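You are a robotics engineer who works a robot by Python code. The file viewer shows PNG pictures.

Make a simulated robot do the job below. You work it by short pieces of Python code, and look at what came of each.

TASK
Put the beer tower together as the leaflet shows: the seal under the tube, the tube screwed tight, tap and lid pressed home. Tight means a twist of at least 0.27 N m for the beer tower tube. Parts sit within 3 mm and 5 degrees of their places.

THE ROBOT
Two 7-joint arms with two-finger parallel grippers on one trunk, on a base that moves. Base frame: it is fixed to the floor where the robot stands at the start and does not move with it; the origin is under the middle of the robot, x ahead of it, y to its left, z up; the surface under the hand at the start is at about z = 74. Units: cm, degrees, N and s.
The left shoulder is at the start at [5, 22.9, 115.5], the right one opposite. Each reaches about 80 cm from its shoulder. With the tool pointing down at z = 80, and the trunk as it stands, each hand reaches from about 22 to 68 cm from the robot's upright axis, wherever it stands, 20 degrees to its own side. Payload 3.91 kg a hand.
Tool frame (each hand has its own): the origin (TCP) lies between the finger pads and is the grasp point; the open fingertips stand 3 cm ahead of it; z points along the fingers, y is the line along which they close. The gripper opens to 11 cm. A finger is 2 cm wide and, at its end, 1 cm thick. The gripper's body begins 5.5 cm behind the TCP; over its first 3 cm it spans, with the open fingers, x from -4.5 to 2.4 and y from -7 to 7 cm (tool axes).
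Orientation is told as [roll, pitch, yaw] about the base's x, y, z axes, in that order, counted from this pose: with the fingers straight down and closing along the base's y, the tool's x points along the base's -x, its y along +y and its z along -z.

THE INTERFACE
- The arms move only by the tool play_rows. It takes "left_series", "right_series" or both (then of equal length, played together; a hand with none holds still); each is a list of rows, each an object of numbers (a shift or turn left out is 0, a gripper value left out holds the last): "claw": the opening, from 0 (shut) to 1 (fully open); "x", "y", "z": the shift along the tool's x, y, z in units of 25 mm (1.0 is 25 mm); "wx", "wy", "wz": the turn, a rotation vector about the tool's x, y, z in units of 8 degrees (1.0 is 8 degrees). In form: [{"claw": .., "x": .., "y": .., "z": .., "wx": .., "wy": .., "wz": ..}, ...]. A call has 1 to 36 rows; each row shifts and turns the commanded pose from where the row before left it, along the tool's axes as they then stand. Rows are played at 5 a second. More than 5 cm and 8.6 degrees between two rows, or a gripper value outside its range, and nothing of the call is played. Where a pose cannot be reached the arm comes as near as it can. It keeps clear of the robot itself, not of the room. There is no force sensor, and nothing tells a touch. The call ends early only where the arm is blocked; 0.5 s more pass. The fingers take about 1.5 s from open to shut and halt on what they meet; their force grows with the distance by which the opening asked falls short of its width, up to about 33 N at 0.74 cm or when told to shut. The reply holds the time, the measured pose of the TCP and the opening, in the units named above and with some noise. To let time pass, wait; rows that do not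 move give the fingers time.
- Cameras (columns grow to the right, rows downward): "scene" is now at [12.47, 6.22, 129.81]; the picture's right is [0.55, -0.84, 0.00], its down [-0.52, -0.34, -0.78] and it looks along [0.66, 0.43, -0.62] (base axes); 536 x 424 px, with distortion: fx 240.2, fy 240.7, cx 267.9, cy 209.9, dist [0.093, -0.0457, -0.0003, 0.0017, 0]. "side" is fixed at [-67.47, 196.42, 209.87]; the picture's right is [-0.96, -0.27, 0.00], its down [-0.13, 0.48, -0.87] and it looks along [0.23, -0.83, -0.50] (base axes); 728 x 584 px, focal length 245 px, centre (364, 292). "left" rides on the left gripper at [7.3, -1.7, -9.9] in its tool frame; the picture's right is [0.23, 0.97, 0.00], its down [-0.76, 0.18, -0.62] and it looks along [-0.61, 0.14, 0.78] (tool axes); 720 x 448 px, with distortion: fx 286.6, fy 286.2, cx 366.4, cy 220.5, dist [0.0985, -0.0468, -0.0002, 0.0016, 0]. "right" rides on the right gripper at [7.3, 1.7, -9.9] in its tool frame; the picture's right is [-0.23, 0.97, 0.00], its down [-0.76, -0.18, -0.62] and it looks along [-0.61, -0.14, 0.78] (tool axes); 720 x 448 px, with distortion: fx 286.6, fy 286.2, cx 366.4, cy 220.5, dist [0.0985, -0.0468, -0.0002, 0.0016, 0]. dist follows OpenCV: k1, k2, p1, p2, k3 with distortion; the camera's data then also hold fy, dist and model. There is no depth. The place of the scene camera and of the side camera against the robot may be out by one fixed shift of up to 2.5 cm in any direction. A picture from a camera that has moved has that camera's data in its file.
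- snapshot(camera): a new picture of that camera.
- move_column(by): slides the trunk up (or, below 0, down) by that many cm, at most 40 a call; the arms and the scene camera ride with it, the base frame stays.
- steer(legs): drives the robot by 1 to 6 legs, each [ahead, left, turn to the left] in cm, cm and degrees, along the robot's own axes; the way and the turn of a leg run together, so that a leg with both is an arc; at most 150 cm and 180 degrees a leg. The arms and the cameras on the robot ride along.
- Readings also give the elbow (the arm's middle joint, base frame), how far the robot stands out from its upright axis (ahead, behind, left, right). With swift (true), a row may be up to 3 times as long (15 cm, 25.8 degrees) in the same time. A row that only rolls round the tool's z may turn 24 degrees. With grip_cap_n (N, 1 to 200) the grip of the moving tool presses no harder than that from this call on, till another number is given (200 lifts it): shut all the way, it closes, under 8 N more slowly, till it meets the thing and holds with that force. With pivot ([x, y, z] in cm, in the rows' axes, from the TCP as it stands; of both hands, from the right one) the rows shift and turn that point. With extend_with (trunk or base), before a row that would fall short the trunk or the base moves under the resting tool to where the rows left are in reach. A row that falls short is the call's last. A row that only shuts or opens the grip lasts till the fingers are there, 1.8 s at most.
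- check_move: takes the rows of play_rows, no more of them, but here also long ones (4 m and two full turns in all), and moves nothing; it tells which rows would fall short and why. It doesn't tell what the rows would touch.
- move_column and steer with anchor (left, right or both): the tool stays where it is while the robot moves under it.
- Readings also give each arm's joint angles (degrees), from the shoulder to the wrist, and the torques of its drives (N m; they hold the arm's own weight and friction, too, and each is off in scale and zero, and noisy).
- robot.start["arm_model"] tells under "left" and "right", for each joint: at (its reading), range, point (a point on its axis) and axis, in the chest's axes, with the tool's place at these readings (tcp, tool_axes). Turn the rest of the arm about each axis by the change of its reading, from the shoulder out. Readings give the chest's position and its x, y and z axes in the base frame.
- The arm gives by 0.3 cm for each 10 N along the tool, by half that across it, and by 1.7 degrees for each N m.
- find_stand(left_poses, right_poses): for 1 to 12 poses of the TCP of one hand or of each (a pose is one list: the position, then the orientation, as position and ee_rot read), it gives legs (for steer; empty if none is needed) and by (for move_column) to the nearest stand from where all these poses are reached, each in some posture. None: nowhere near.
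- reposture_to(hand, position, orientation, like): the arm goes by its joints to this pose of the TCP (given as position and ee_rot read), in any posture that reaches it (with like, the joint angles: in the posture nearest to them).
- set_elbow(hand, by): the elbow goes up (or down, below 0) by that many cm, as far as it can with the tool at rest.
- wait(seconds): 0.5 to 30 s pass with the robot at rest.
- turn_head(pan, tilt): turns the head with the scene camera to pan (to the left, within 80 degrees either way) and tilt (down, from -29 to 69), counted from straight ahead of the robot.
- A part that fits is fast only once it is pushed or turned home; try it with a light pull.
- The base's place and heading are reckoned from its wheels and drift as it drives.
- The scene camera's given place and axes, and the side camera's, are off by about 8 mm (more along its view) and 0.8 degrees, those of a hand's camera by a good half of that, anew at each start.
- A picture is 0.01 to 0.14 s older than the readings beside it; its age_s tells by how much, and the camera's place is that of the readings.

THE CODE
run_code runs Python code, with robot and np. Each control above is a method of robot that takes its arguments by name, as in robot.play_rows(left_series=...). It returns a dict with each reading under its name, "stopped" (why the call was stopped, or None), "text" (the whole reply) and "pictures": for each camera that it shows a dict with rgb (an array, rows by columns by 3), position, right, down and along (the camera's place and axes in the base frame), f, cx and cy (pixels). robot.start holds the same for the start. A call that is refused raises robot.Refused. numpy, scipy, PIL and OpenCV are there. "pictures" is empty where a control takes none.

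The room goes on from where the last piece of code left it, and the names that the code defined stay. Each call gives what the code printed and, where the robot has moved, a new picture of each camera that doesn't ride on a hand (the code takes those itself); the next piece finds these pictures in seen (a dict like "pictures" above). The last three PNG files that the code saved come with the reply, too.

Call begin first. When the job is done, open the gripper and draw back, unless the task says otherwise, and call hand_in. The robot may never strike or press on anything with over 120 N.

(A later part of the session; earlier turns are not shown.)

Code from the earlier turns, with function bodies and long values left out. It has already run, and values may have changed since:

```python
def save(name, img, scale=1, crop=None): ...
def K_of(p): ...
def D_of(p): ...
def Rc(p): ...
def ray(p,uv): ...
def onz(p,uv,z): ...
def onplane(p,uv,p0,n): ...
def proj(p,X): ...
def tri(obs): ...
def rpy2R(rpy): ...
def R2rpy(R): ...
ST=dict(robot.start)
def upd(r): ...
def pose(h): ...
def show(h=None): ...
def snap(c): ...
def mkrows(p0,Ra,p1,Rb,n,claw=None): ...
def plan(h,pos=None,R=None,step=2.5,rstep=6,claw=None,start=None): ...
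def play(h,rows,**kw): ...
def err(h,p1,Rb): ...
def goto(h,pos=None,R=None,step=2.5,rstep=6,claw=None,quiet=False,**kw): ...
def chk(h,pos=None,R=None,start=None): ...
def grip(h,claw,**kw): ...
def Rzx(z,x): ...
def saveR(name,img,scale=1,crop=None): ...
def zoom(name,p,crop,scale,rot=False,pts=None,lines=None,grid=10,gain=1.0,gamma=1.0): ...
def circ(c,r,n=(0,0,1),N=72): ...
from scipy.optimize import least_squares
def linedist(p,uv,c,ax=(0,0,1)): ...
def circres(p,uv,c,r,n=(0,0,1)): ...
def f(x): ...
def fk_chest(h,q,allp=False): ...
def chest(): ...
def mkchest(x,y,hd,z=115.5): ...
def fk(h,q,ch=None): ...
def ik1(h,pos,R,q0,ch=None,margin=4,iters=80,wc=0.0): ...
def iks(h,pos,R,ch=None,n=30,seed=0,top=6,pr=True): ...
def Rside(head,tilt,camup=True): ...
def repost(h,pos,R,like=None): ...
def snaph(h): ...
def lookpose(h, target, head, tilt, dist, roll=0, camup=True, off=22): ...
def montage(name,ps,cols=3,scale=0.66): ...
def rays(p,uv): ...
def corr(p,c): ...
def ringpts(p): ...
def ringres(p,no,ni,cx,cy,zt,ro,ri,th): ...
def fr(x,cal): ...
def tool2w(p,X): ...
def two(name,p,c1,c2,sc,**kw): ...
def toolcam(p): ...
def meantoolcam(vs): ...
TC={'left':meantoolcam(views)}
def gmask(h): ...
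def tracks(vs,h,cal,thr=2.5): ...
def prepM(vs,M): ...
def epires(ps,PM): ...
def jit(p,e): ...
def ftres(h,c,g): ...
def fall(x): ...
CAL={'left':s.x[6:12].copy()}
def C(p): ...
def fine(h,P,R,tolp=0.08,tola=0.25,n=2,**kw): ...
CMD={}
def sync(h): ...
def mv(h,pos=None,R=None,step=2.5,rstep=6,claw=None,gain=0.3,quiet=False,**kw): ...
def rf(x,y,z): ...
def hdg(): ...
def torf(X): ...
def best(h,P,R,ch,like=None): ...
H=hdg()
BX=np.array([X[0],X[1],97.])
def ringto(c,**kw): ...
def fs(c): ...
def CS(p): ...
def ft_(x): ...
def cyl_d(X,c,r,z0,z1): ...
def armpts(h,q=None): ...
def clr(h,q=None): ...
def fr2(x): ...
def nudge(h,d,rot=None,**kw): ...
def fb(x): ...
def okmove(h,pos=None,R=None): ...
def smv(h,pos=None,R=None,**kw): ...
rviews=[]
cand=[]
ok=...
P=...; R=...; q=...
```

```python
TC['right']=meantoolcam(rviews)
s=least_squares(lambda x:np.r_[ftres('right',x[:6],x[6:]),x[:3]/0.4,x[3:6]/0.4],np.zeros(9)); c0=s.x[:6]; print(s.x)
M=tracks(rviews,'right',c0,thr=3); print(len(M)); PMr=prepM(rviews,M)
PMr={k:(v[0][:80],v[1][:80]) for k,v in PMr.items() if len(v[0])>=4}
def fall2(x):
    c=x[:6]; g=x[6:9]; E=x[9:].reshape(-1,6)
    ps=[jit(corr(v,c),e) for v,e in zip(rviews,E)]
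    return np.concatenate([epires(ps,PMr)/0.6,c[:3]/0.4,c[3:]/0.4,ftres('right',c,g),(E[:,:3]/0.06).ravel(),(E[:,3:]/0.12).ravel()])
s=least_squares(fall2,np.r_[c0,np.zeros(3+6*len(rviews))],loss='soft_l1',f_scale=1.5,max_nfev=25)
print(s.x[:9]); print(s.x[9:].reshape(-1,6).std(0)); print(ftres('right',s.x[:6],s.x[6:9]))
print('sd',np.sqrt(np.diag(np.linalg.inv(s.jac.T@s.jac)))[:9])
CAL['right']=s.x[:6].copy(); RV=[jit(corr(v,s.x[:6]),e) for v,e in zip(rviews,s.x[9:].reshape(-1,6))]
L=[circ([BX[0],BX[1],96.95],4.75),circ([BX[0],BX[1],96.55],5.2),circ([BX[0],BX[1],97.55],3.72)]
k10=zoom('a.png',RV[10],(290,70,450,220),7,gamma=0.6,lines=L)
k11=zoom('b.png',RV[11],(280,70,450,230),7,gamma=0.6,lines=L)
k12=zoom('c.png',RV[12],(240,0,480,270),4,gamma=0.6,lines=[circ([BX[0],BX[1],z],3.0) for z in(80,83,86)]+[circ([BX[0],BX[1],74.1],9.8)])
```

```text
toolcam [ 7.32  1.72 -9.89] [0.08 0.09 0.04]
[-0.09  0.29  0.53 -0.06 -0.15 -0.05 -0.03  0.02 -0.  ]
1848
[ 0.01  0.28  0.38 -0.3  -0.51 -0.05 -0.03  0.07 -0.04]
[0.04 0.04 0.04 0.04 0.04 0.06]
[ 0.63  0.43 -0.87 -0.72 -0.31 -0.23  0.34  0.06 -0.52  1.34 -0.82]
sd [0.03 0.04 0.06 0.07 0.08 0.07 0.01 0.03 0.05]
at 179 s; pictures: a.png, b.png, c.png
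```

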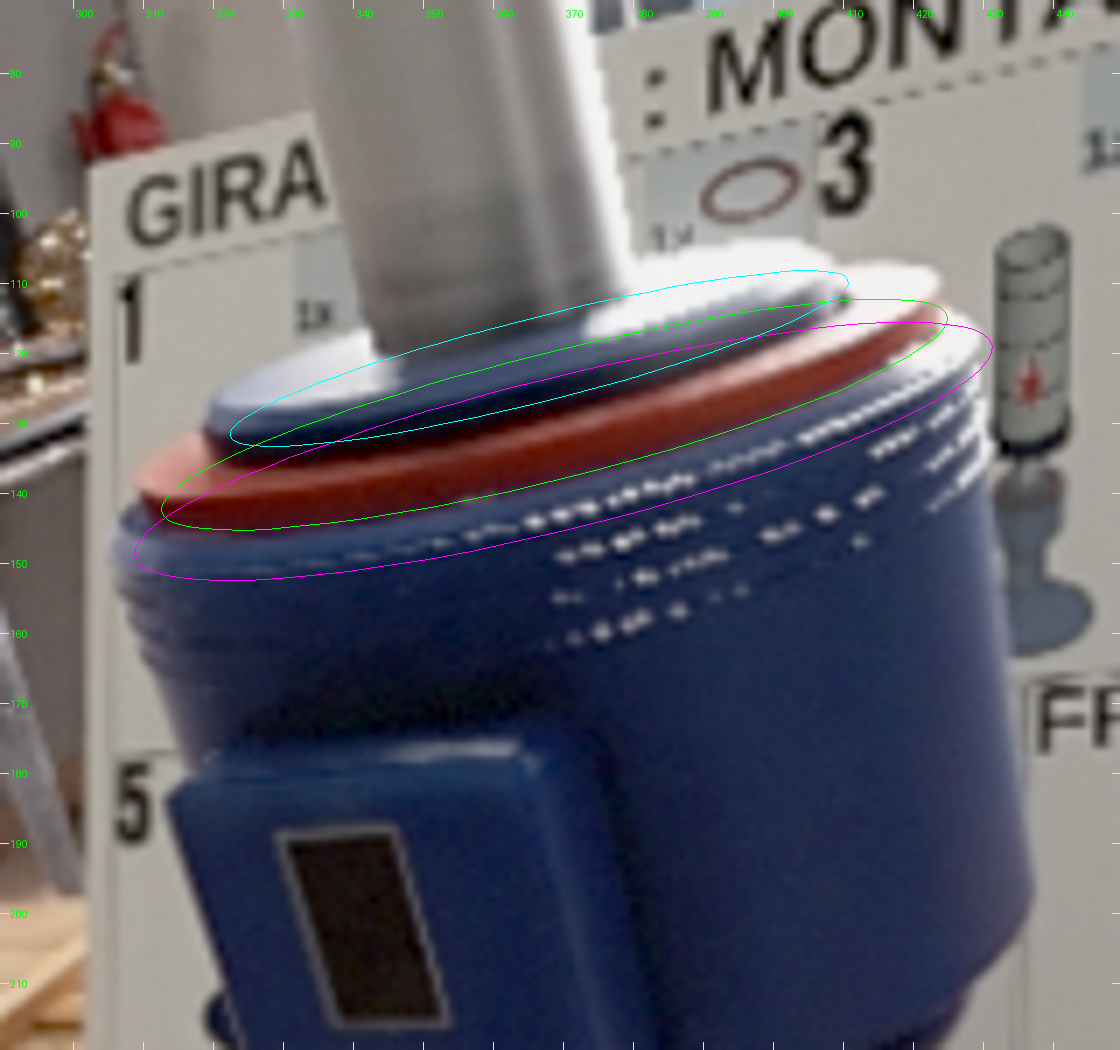

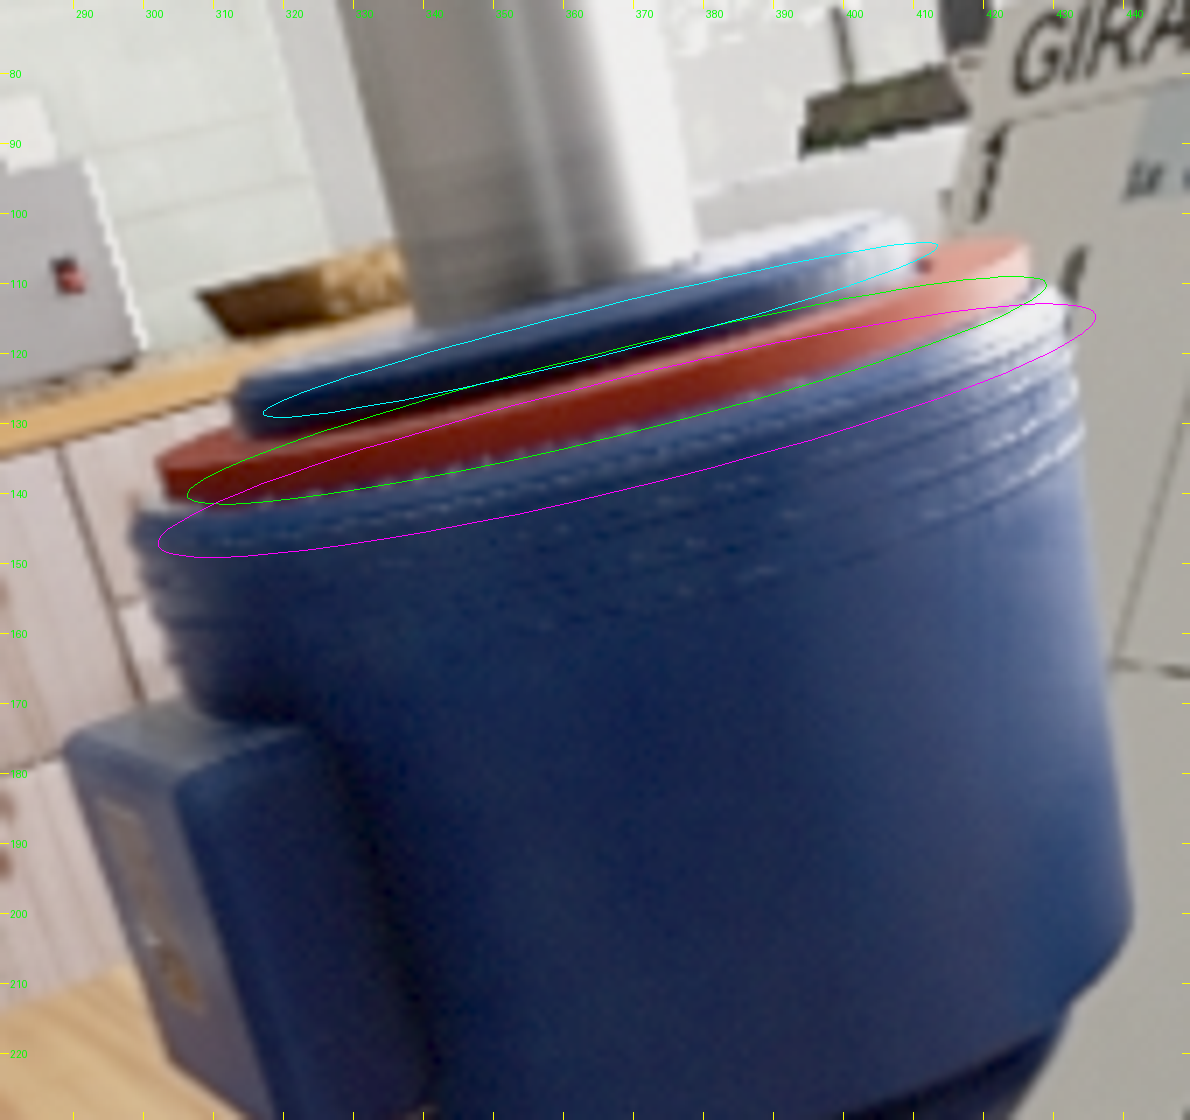

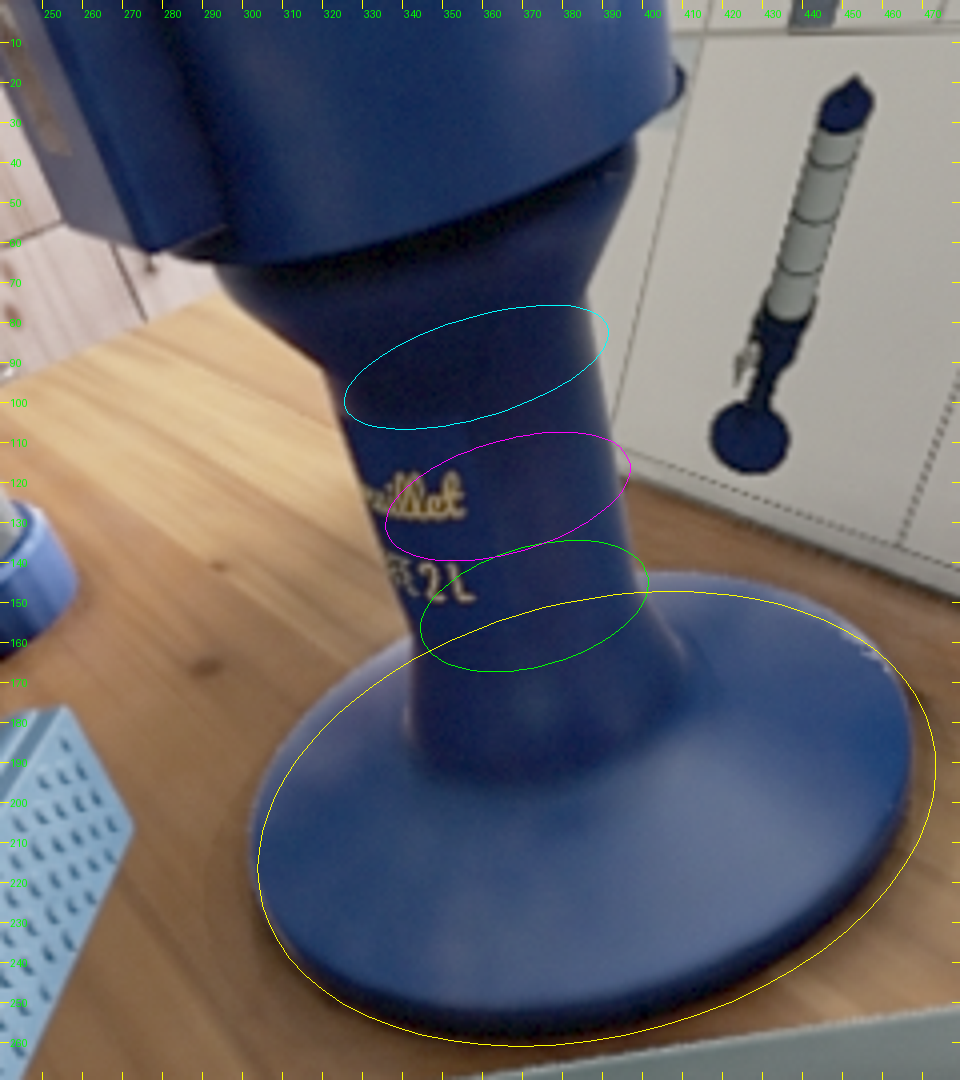

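```python
k9=zoom('a.png',RV[9],(290,60,450,230),6,gamma=0.6)
k15=zoom('b.png',RV[15],(60,0,460,180),3,gamma=0.6,grid=20)
k12b=zoom('c.png',RV[12],(80,0,280,190),5,gamma=0.7)
```

```text
at 179 s; pictures: a.png, b.png, c.png
```

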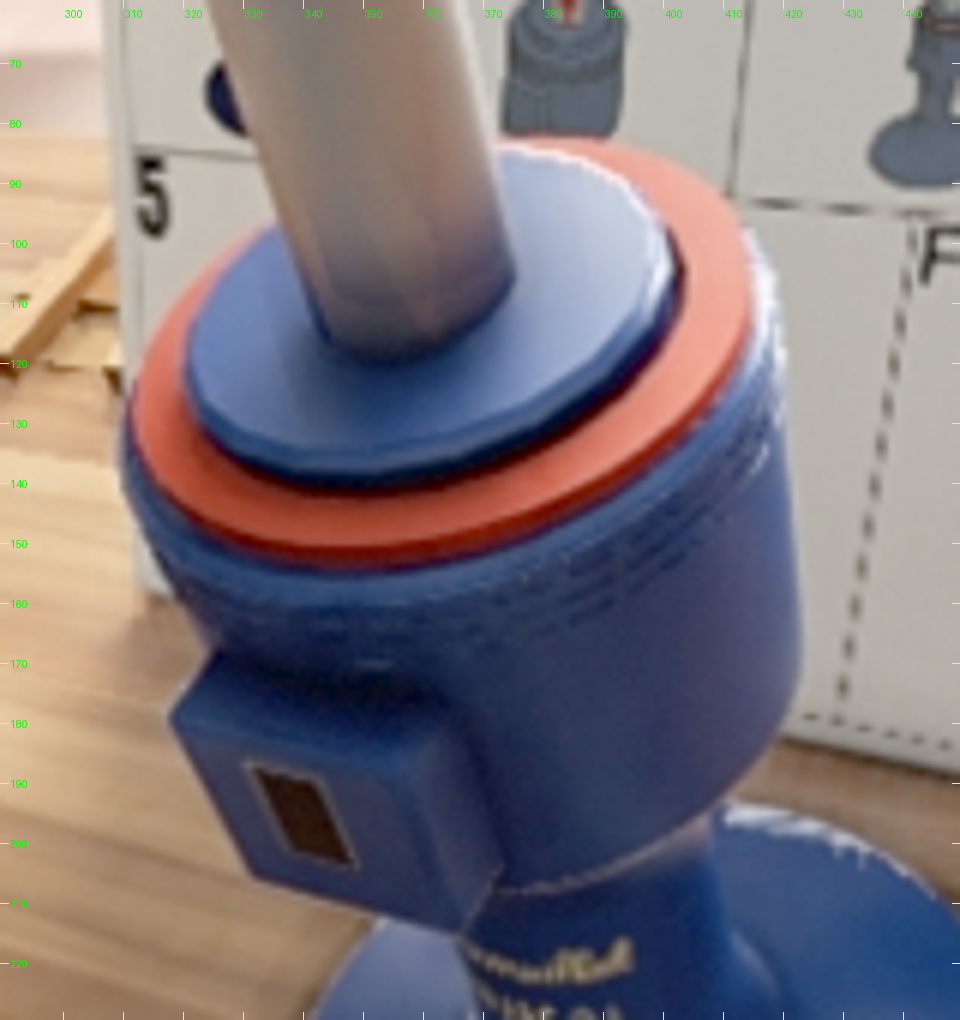

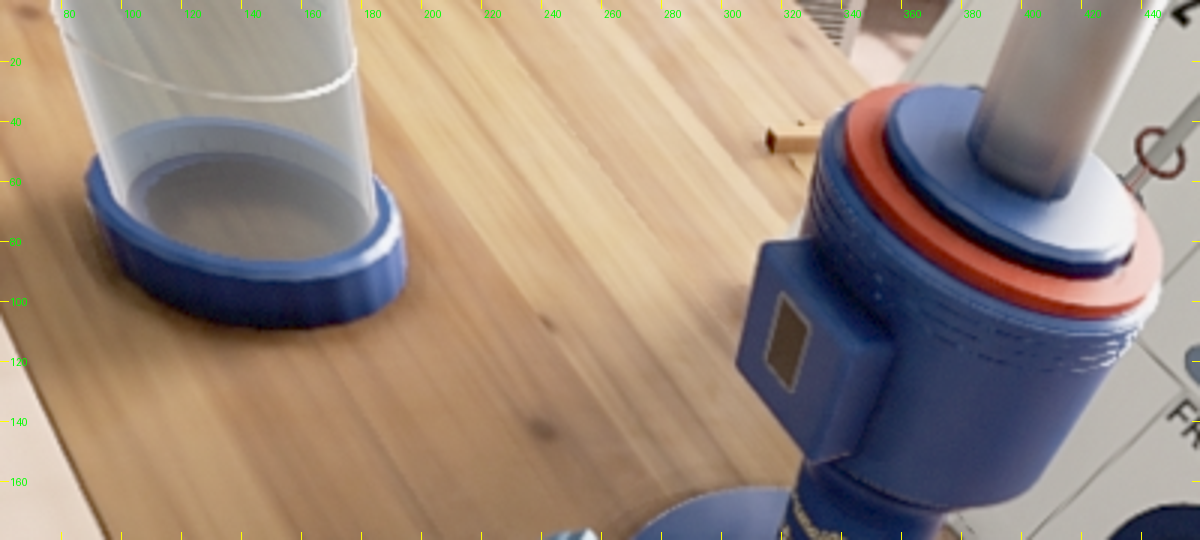

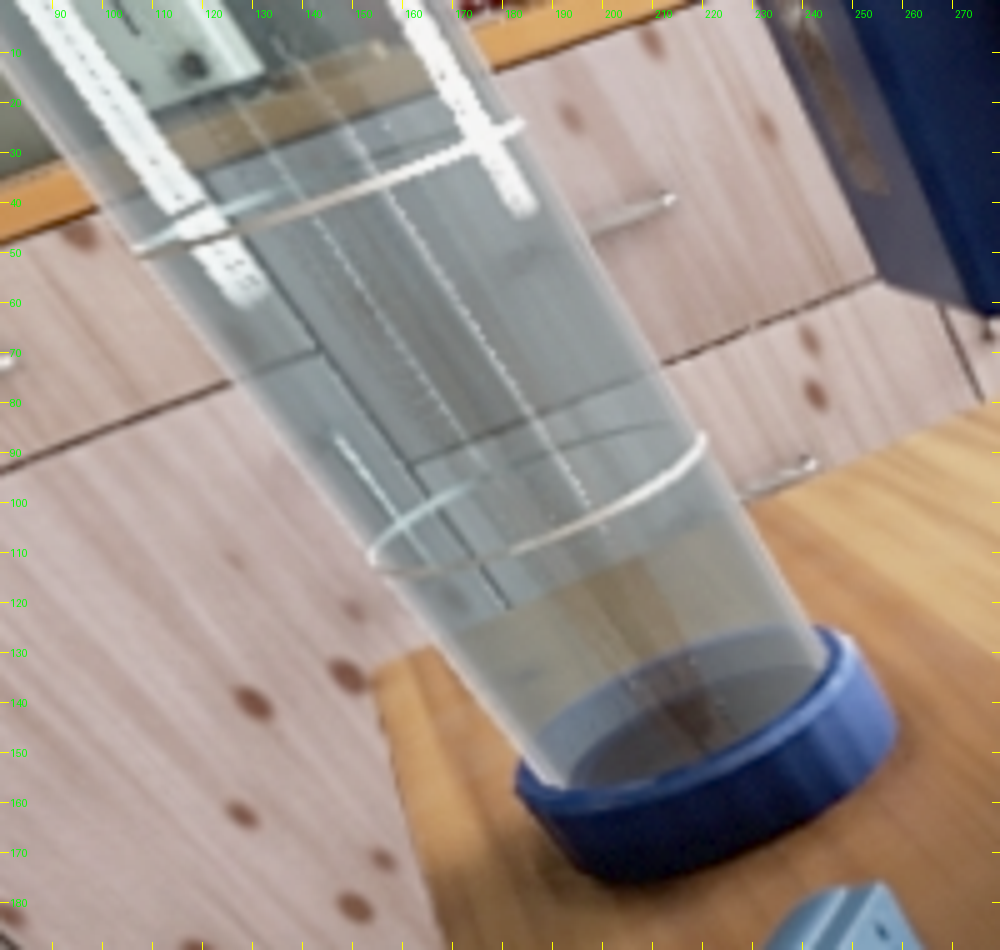

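```python
v9,v10,v11,v12,v15=[RV[i] for i in(9,10,11,12,15)]
SO={}
for n,a,b,c in [('TL',(277,833),(246,763),(783,293)),('TR',(396,827),(317,778),(808,326)),('BR',(450,1024),(358,868),(792,393)),('BL',(336,1024),(288,852),(766,357))]:
    SO[n],e=tri([(v10,k10(*a)),(v9,k9(*b)),(v15,k15(*c))]); print(n,SO[n],np.round(e,2))
rod=[(v9,k9(215,10)),(v9,k9(300,270)),(v9,k9(466,10)),(v9,k9(508,230)),(v10,k10(300,10)),(v10,k10(368,300)),(v11,k11(338,10)),(v11,k11(405,280)),(v11,k11(645,10)),(v11,k11(697,240)),(v15,k15(1004,10)),(v15,k15(977,110)),(v15,k15(1148,30)),(v15,k15(1092,150))]
head=[(v9,k9(205,630)),(v9,k9(797,560)),(v10,k10(170,720)),(v10,k10(1003,600)),(v10,k10(1028,850)),(v11,k11(1092,540)),(v11,k11(1127,860)),(v15,k15(1075,430))]
ringt=[(v9,k9(*q)) for q in[(540,134),(640,150),(720,205),(752,290),(720,385),(600,480),(450,538),(300,548),(180,497),(133,410),(180,305)]]+[(v10,k10(*q)) for q in[(135,470),(230,492),(500,455),(800,360),(940,280)]]+[(v11,k11(*q)) for q in[(157,460),(300,453),(600,382),(900,295),(1028,248)]]
ringb=[(v10,k10(*q)) for q in[(230,535),(500,495),(800,398)]]+[(v11,k11(*q)) for q in[(300,495),(600,425),(900,335)]]+[(v9,k9(*q)) for q in[(300,567),(450,558),(600,500)]]
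def f(x):
    c=[x[0],x[1],0]
    return [(abs(linedist(p,uv,c))-x[2])*12 for p,uv in rod]+[(abs(linedist(p,uv,c))-x[3])*12 for p,uv in head]+[circres(p,uv,[x[0],x[1],x[4]],4.75) for p,uv in ringt]+[circres(p,uv,[x[0],x[1],x[5]],4.75) for p,uv in ringb]
s=least_squares(f,[55.85,39.1,1.6,5.2,97.25,96.85]); print('base',s.x,np.abs(s.fun).max()); BR=s.x
tsil=[(v12,k12b(*q)) for q in[(50,135),(230,380),(440,645),(470,25),(600,255),(790,585)]]+[(v15,k15(*q)) for q in[(55,10),(97,140),(350,10),(368,160)]]
cb=[(v12,k12b(*q)) for q in[(585,872),(640,885),(750,857),(860,785),(896,735)]]+[(v15,k15(*q)) for q in[(125,275),(200,317),(280,328),(360,315),(403,285)]]
ct=[(v12,k12b(*q)) for q in[(520,790),(600,808),(720,778),(835,700)]]+[(v15,k15(*q)) for q in[(88,195),(170,258),(280,280),(370,255)]]
def f(x):
    return [(abs(linedist(p,uv,[x[0],x[1],0]))-x[2])*7 for p,uv in tsil]+[circres(p,uv,[x[0],x[1],x[4]],x[3]) for p,uv in cb]+[circres(p,uv,[x[0],x[1],x[5]],x[3]) for p,uv in ct]
s=least_squares(f,[38.8,66.8,4.8,5.8,74.2,77]); print('tube',s.x,np.abs(s.fun).max()); TR_=s.x
zoom('a.png',RV[11],(100,40,300,300),4,lines=[circ([TR_[0],TR_[1],z],TR_[2]) for z in(105,106,107)])
```

```text
TL [49.26 38.16 94.38] [0.04 0.02 0.04]
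TR [49.57 36.9  94.36] [0.04 0.02 0.04]
BR [49.66 36.97 92.08] [0.02 0.03 0.01]
BL [49.3  38.24 92.17] [0.02 0.04 0.06]
base [55.64 38.81  1.55  5.1  97.41 97.05] 3.590525236065714
tube [37.82 67.13  5.    5.86 73.69 76.44] 1.281683298504885
at 179 s; pictures: a.png
```

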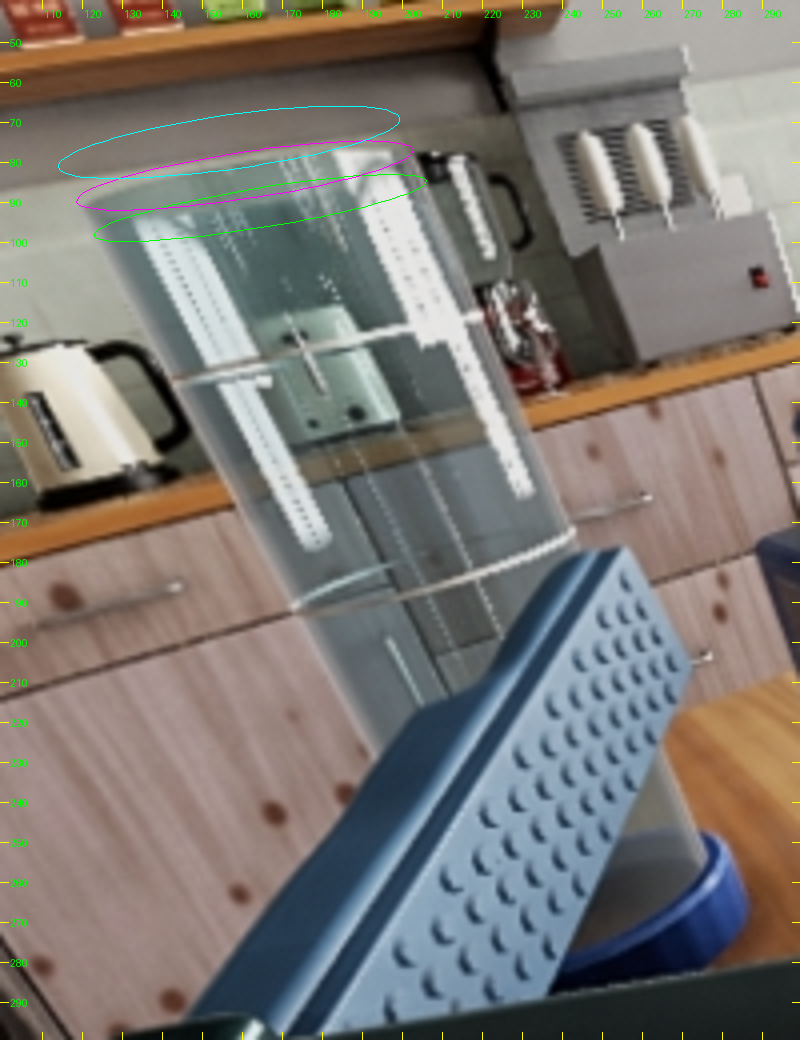

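```python
def seqrows(h,wps,step=3,rstep=7,start=None):
    st=start or CMD[h]; rows=[]
    for P,R in wps:
        r_,p1,Rb=plan(h,P,R,step,rstep,start=st); rows+=r_; st=(p1,Rb)
    return rows
def chkseq(h,wps,**kw):
    rows=seqrows(h,wps,4.5,8,**kw)
    if len(rows)>36: rows=seqrows(h,wps,12,20,**kw)
    t=robot.check_move(**{h+'_series':rows})['text']; print(len(rows),t); return t.startswith('every row')
TUc=np.array([38.3,67.0,0]); 
for hd in(-10,-25,-40):
    Rt=Rside(H+hd,0); f_=Rt[:,2]
    wps=[(rf(48,18,117),Rside(H+hd,15)),(TUc-2*f_+[0,0,114],Rt),(TUc-9*f_+[0,0,108],Rt),(TUc-9*f_+[0,0,91],Rt),(TUc-1*f_+[0,0,91],Rt)]
    print(hd); chkseq('left',wps)
    q=ST['left_joint angles']
    for P,R in wps: q,ok=ik1('left',P,R,q); print('  ',ok,np.round(q))
```

```text
-10
17 left hand would fall short: row 6, 7, 8, 9, 10, 11 (row 6: joint 4 at its end (1 is at the shoulder); short by 1.1 cm and 1.0 degrees; another posture of the arm reaches the last pose; with extend_with the robot looks for a place from which the rows are in reach)
   True [ 108.   59. -121.  138.    4.  -64.  -78.]
   False [  95.   97. -131.  140.  -56.  -44.  -56.]
   False [  83.  102. -142.  140.  -83.  -54.  -45.]
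   True [  56.   63. -142.  110.  -77.  -91.  -35.]
   True [  62.   57. -137.  104.  -68.  -82.  -34.]
-25
16 every row is in reach
   True [ 109.   69. -121.  135.    1.  -39.  -86.]
   True [ 114.  110. -140.  136.  -83.  -14.  -31.]
   True [  96.  116. -140.  132. -122.  -29.   -3.]
   True [  61.   70. -143.  102.  -95.  -78.  -21.]
   True [  64.   62. -138.   99.  -86.  -72.  -21.]
-40
16 every row is in reach
   True [ 109.   74. -121.  129.    6.  -14.  -96.]
   True [ 125.  112. -143.  126.    3.   20. -116.]
   True [ 116.  121. -143.  119.   -0.   36. -123.]
   True [ -11.   73.  -47.   91.   39.   57. -168.]
   True [  -1.   65.  -47.   91.   33.   44. -165.]
at 179 s; pictures: scene, side
```

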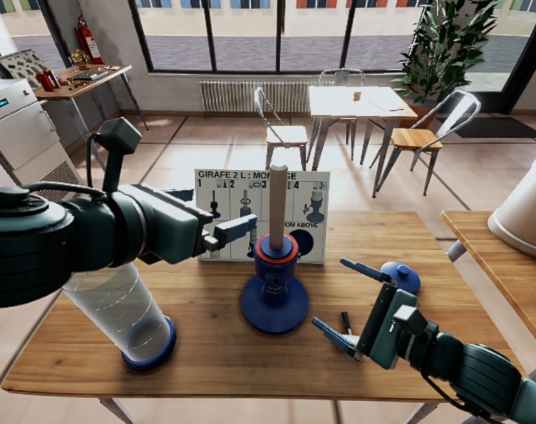

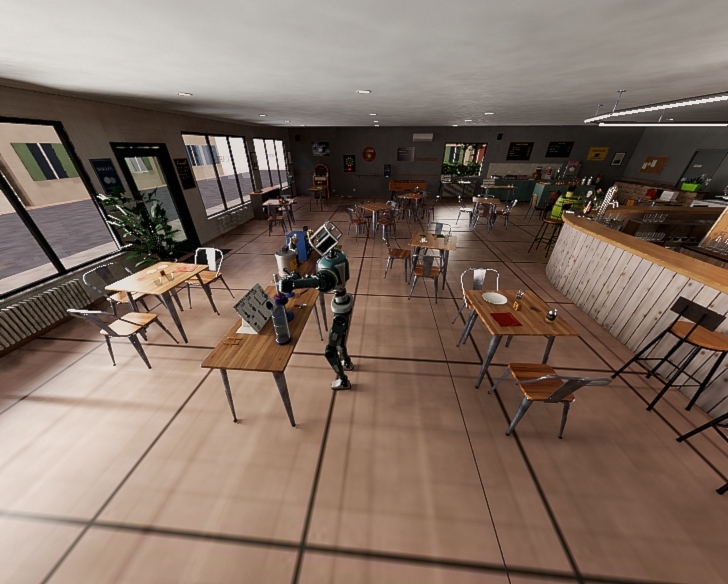

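```python
TU=np.array([38.3,67.0,5.0,106.2])
Rt=Rside(H-25,0); f_=Rt[:,2]
smv('left',rf(48,18,117),Rside(H-25,15))
smv('left',TUc-2*f_+[0,0,115],Rt); print(torf(ST['left_elbow']))
r=upd(robot.set_elbow(hand='left',by=-18)); show('left'); print(torf(ST['left_elbow']))
smv('left',TUc-10*f_+[0,0,111],Rt); print(torf(ST['left_elbow']),clr('left'))
```

```text
left at [47.0, 57.25, 116.96] err [0.03 0.01 0.04] [ 0.43 -0.08 -0.28] w 11.0 q [106.6, 69.2, -119.2, 135.3, 1.3, -39.2, -86.1]
left at [36.21, 67.46, 114.97] err [ 0.13 -0.04  0.03] [ 0.18  0.09 -0.02] w 11.0 q [101.3, 106.6, -128.4, 137.0, -81.2, -18.7, -30.3]
[ -1.68  53.24 123.76]
left [36.2, 67.41, 114.97] [131.3, 89.8, -60.7] w 11.0 q [127.0, 117.1, -146.6, 136.9, -69.2, -4.8, -47.9] el [-11.37, 77.57, 117.75]
t 183.9 base [4.26, 28.74, 13.0] chest [4.19, 28.92, 126.67] stopped None
[ -4.23  50.9  117.75]
left at [28.38, 69.01, 111.03] err [ 0.14  0.07 -0.03] [ 0.05  0.08 -0.62] w 11.0 q [125.3, 147.2, -141.0, 136.4, -47.1, 23.0, -82.9]
[-14.75  40.91 110.75] 10.1
at 185 s; pictures: scene, side
```

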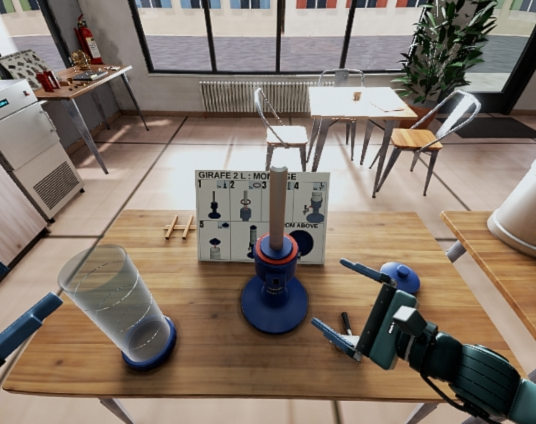

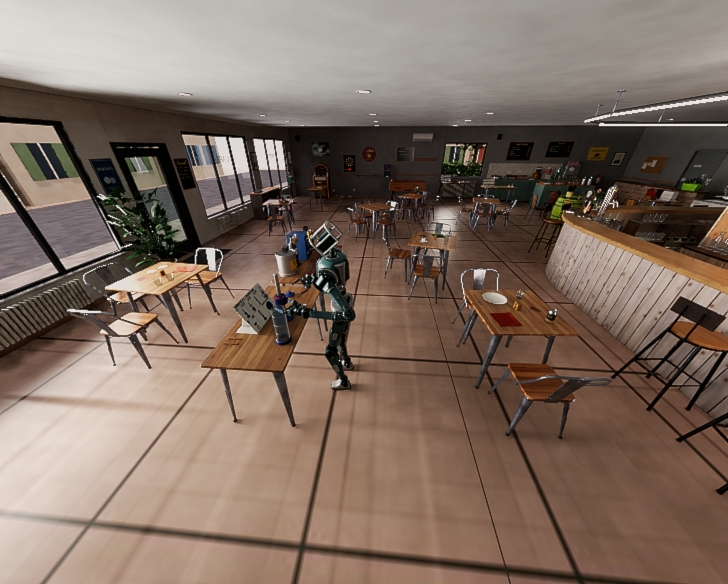

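```python
Pf=rf(36,56,122); Rf=Rside(H-5,0)
o=iks('left',Pf,Rf,n=40,top=8)
chkseq('left',[(CMD['left'][0]+[0,0,2]+3*f_,Rt),(rf(36,42,118),Rt),(Pf,Rf)])
```

```text
m31 [-34.  42.  65. 113. 107. -41. 139.] elbow [-12.  71. 108.]
  m30 [  3.  28.  67. 113.  83. -75. 142.] elbow [  3.  69. 100.]
  m21 [  52.  125.  -83.  113.   67.   36. -151.] elbow [-14.  75. 137.]
  m20 [  36.  127.  -77.  113. -103.  -45.   24.] elbow [-11.  75. 141.]
  m17 [ 20. 130. -71. 113. -95. -55.  22.] elbow [ -7.  75. 144.]
  m15 [ 125.  132. -111.  113.  -50.   26.  -55.] elbow [-16.  73. 115.]
  m14 [ 113.  129. -107.  113.  150.  -21.  108.] elbow [-18.  73. 119.]
  m14 [   9.  132.  -69.  113.   90.   63. -158.] elbow [ -4.  75. 146.]
8 every row is in reach
at 185 s; pictures: scene, side
```

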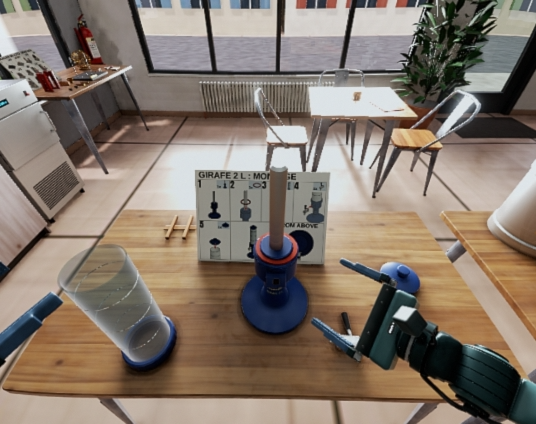

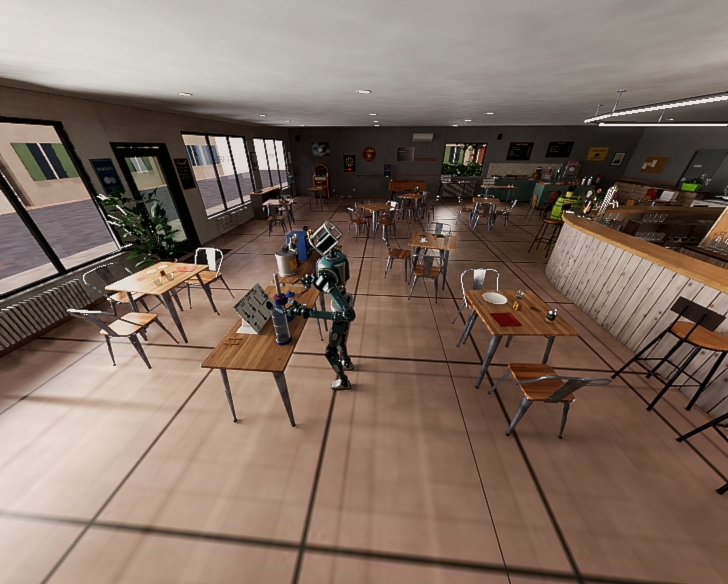

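```python
mv('left',CMD['left'][0]+[0,0,2]+3*f_,Rt); mv('left',rf(36,42,118),Rt); mv('left',Pf,Rf)
Pf2=rf(34,58,112); Rf2=Rside(H-20,0)
q,ok=ik1('left',Pf2,Rf2,[-34,50,40,110,-50,40,-80]); print(q,ok)
repost('left',Pf2,Rf2,q); sync('left')
wps=[(TUc-10*f_+[0,0,95],Rt),(TUc-10*f_+[0,0,91],Rt),(TUc-1*f_+[0,0,91],Rt),(TUc-1*f_+[0,0,110],Rt),(rf(50,18,130),Rt),(rf(52,12,139),Rt),(rf(52,-2,139),Rt),(rf(52,-2,112),Rt)]
chkseq('left',wps)
```

```text
left at [31.33, 68.41, 112.94] err [0.08 0.03 0.07] [ 0.   -0.    0.08] w 11.0 q [125.1, 135.8, -142.1, 137.9, -44.8, 12.4, -79.8]
left at [29.93, 77.92, 118.13] err [-0.08  0.06 -0.13] [ 0.18  0.1  -0.02] w 11.0 q [123.8, 133.0, -122.2, 125.3, -36.4, 28.8, -73.1]
left at [26.91, 91.56, 122.17] err [-0.08 -0.03 -0.17] [ 0.25 -0.17  0.08] w 11.0 q [115.8, 129.3, -107.6, 113.0, -36.8, 21.7, -65.3]
[-37.54  43.88  56.62  91.53 -40.35  56.45 -80.4 ] True
code54:5: UserWarning: Gimbal lock detected. Setting third angle to zero since it is not possible to uniquely determine all angles.
  repost('left',Pf2,Rf2,q); sync('left')
left [24.33, 93.07, 112.01] [-112.9, 89.7, 60.0] w 11.0 q [-39.2, 44.6, 56.2, 91.3, -37.9, 55.8, -82.5] el [-13.18, 71.57, 109.73]
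t 194.7 base [4.27, 28.74, 13.0] chest [4.21, 29.01, 126.66] stopped None
34 every row is in reach
at 195 s; pictures: scene, side
```

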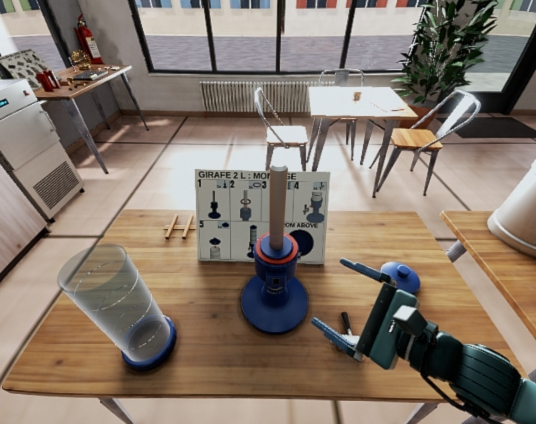

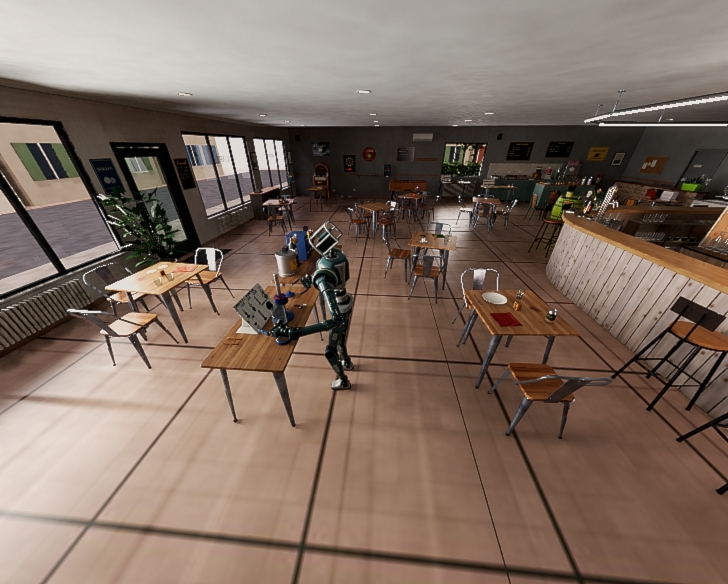

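```python
import warnings; warnings.filterwarnings('ignore')
mv('left',TUc-11*f_+[0,0,97],Rt,step=2)
t1=C(snaph('left'))
mv('left',TUc-10*f_+[0,0,91],Rt,step=2)
t2=C(snaph('left'))
L=[circ([38.3,67,z],4.95) for z in(77,84,91,98)]
u1=zoom('a.png',t1,(200,0,560,300),3,lines=L[:1],gamma=0.8)
u2=zoom('b.png',t2,(200,0,560,300),4,lines=L[:1],gamma=0.8)
```

```text
left at [27.57, 69.25, 97.16] err [-0.03  0.04 -0.16] [ 0.09  0.04 -0.42] w 11.0 q [-41.0, 14.9, 28.4, 114.6, -52.4, 43.6, -101.4]
left at [28.59, 69.01, 91.03] err [-0.07  0.07 -0.03] [ 0.2   0.04 -0.02] w 11.0 q [-34.8, 12.4, 24.5, 101.9, -51.0, 48.4, -111.2]
at 199 s; pictures: scene, side, a.png, b.png
```

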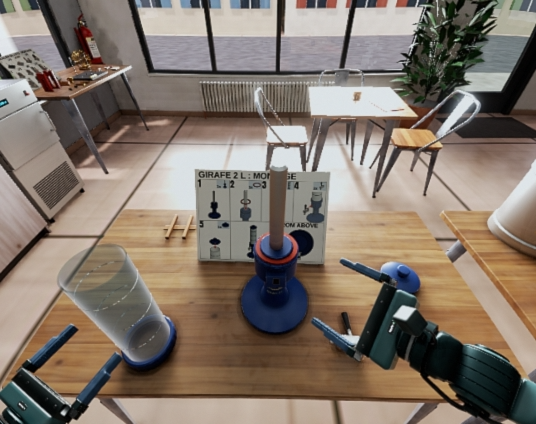

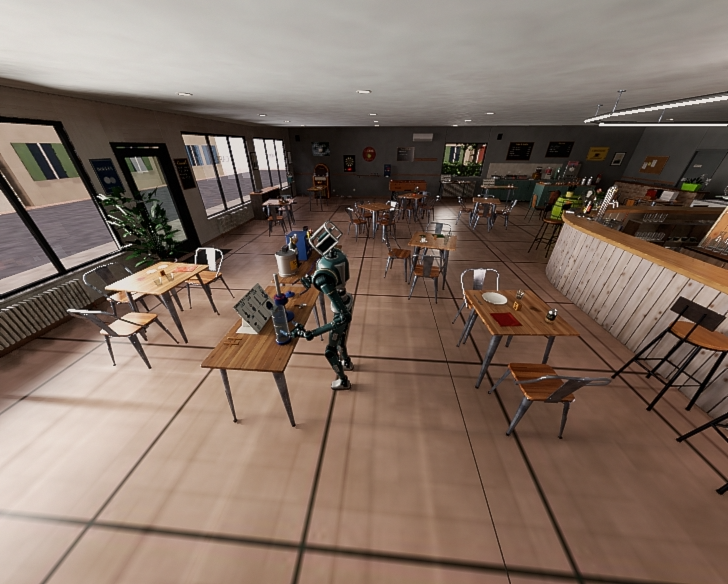

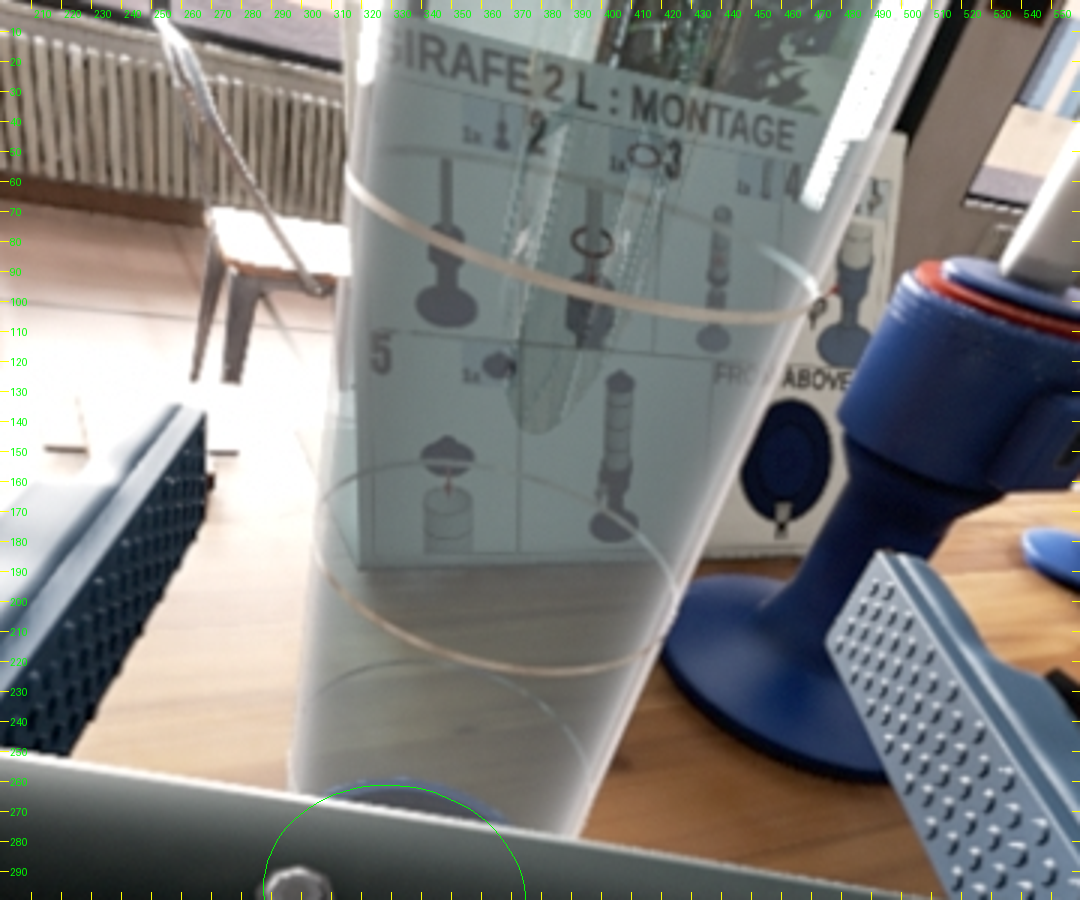

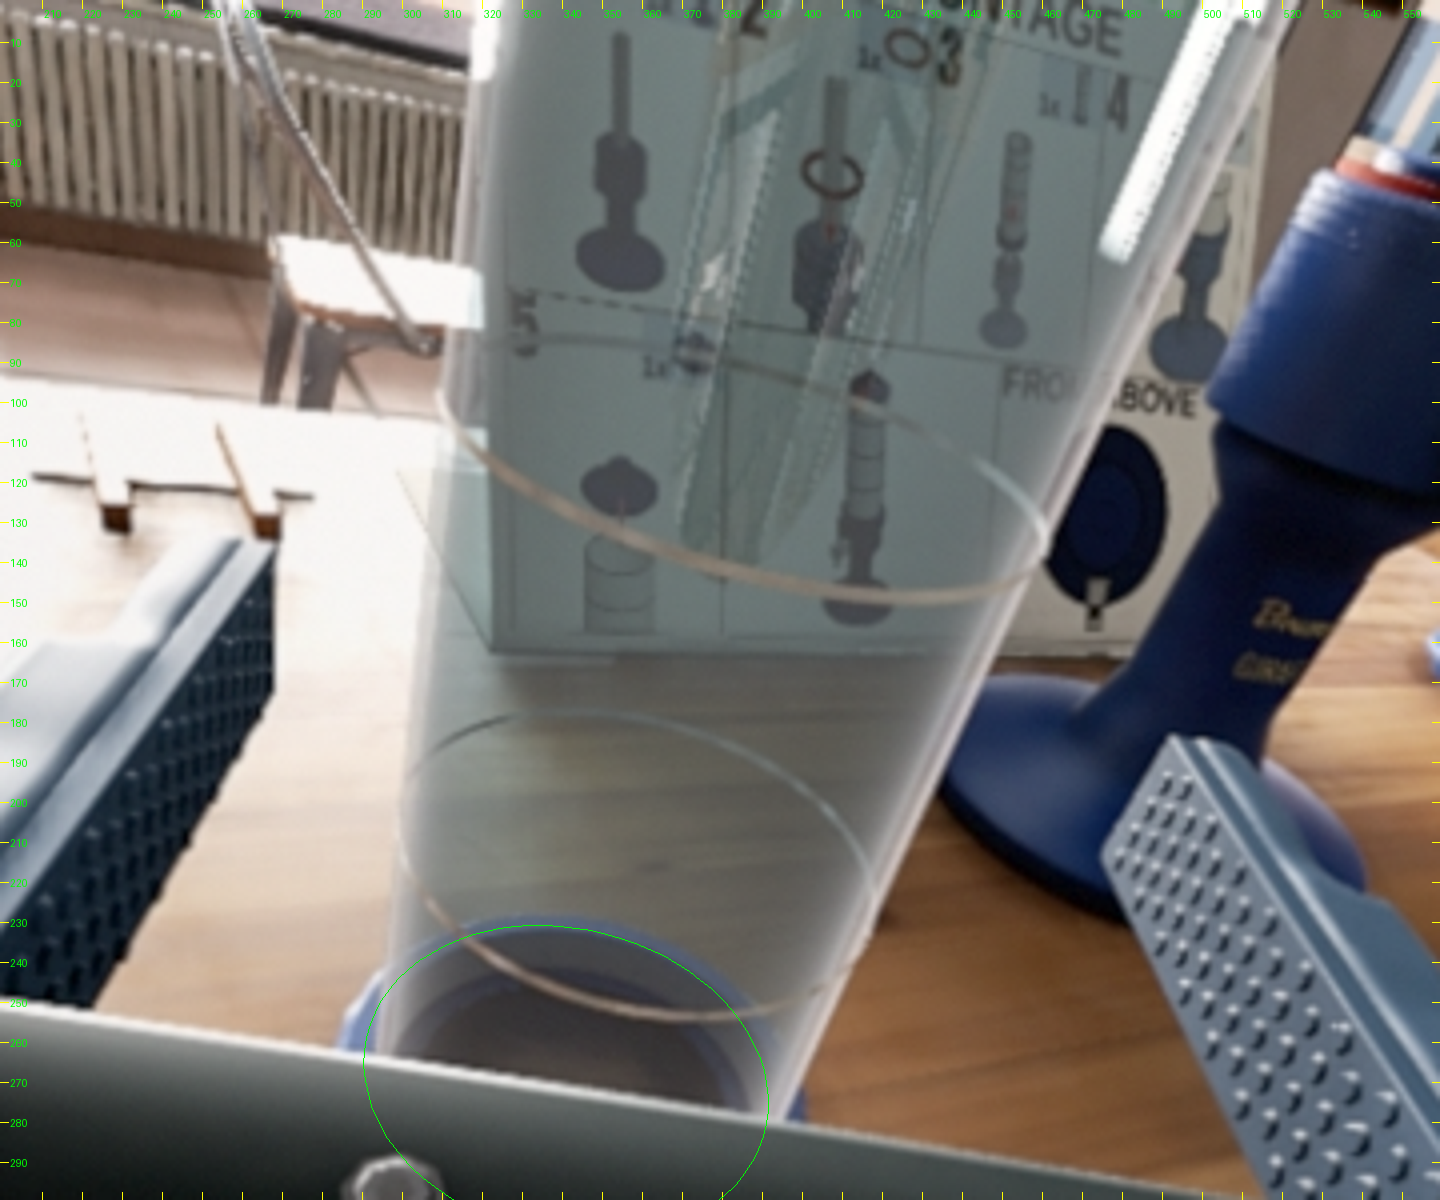

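```python
sil=[(t2,u2(*q)) for q in[(463,110),(446,330),(420,590),(392,880),(1262,50),(1130,345),(1000,635),(890,890),(810,1065)]]+[(t1,u1(*q)) for q in[(346,110),(334,300),(296,720),(925,30),(760,420),(640,705)]]
m91a=[(t2,u2(*q)) for q in[(440,400),(520,490),(700,565),(900,598),(1020,580),(1045,540),(985,470),(800,378),(600,340)]]+[(t1,u1(*q)) for q in[(317,555),(400,637),(550,673),(650,655),(672,600),(600,510),(460,462)]]
m83=[(t2,u2(*q)) for q in[(405,860),(470,945),(600,1005),(720,1017),(830,985),(868,880),(800,785),(680,725),(560,713),(460,735)]]
m99=[(t1,u1(*q)) for q in[(350,180),(450,252),(600,298),(750,319),(815,300),(760,255),(600,185)]]
def f(x):
    return [(abs(linedist(p,uv,[x[0],x[1],0]))-x[2])*12 for p,uv in sil]+[circres(p,uv,[x[0],x[1],z],x[2]+0.02) for m,z in((m91a,x[3]),(m83,x[4]),(m99,x[5])) for p,uv in m]
s=least_squares(f,[38.4,66.8,4.9,91.5,84,99]); print(s.x,np.abs(s.fun).max()); TL=s.x
P,R=CMD['left']; print('in tool',R.T@(np.array([TL[0],TL[1],91])-P))
```

```text
[ 38.17  66.72   5.    92.1   83.95 100.31] 3.1428824673695814
in tool [-0.01  0.29  9.91]
at 199 s; pictures: none, as the robot has not moved
```

```python
TUc=np.array([TL[0],TL[1],0.])
mv('left',TUc-5*f_+[0,0,90.5],Rt,step=0.8)
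t3=C(snaph('left'))
def silline(p,c,r,z0,z1):
    o=p['position'][:2]; d=np.array(c[:2])-o; D=np.linalg.norm(d); d/=D; n=np.array([-d[1],d[0]]); out=[]
    for sg in(1,-1):
        t=np.array(c[:2])-d*r*r/D+sg*n*r*np.sqrt(1-r*r/D/D)
        out.append(np.array([[t[0],t[1],z] for z in np.linspace(z0,z1,20)]))
    return out
u3=zoom('b.png',t3,(220,0,580,300),4,lines=silline(t3,TUc,5.0,82,99),gamma=0.8)
```

```text
left at [33.34, 67.91, 90.6] err [-0.06 -0.15 -0.1 ] [ 0.3  -0.04 -0.12] w 11.0 q [-28.4, 12.9, 19.2, 99.9, -54.7, 43.1, -109.6]
at 201 s; pictures: scene, side, b.png
```

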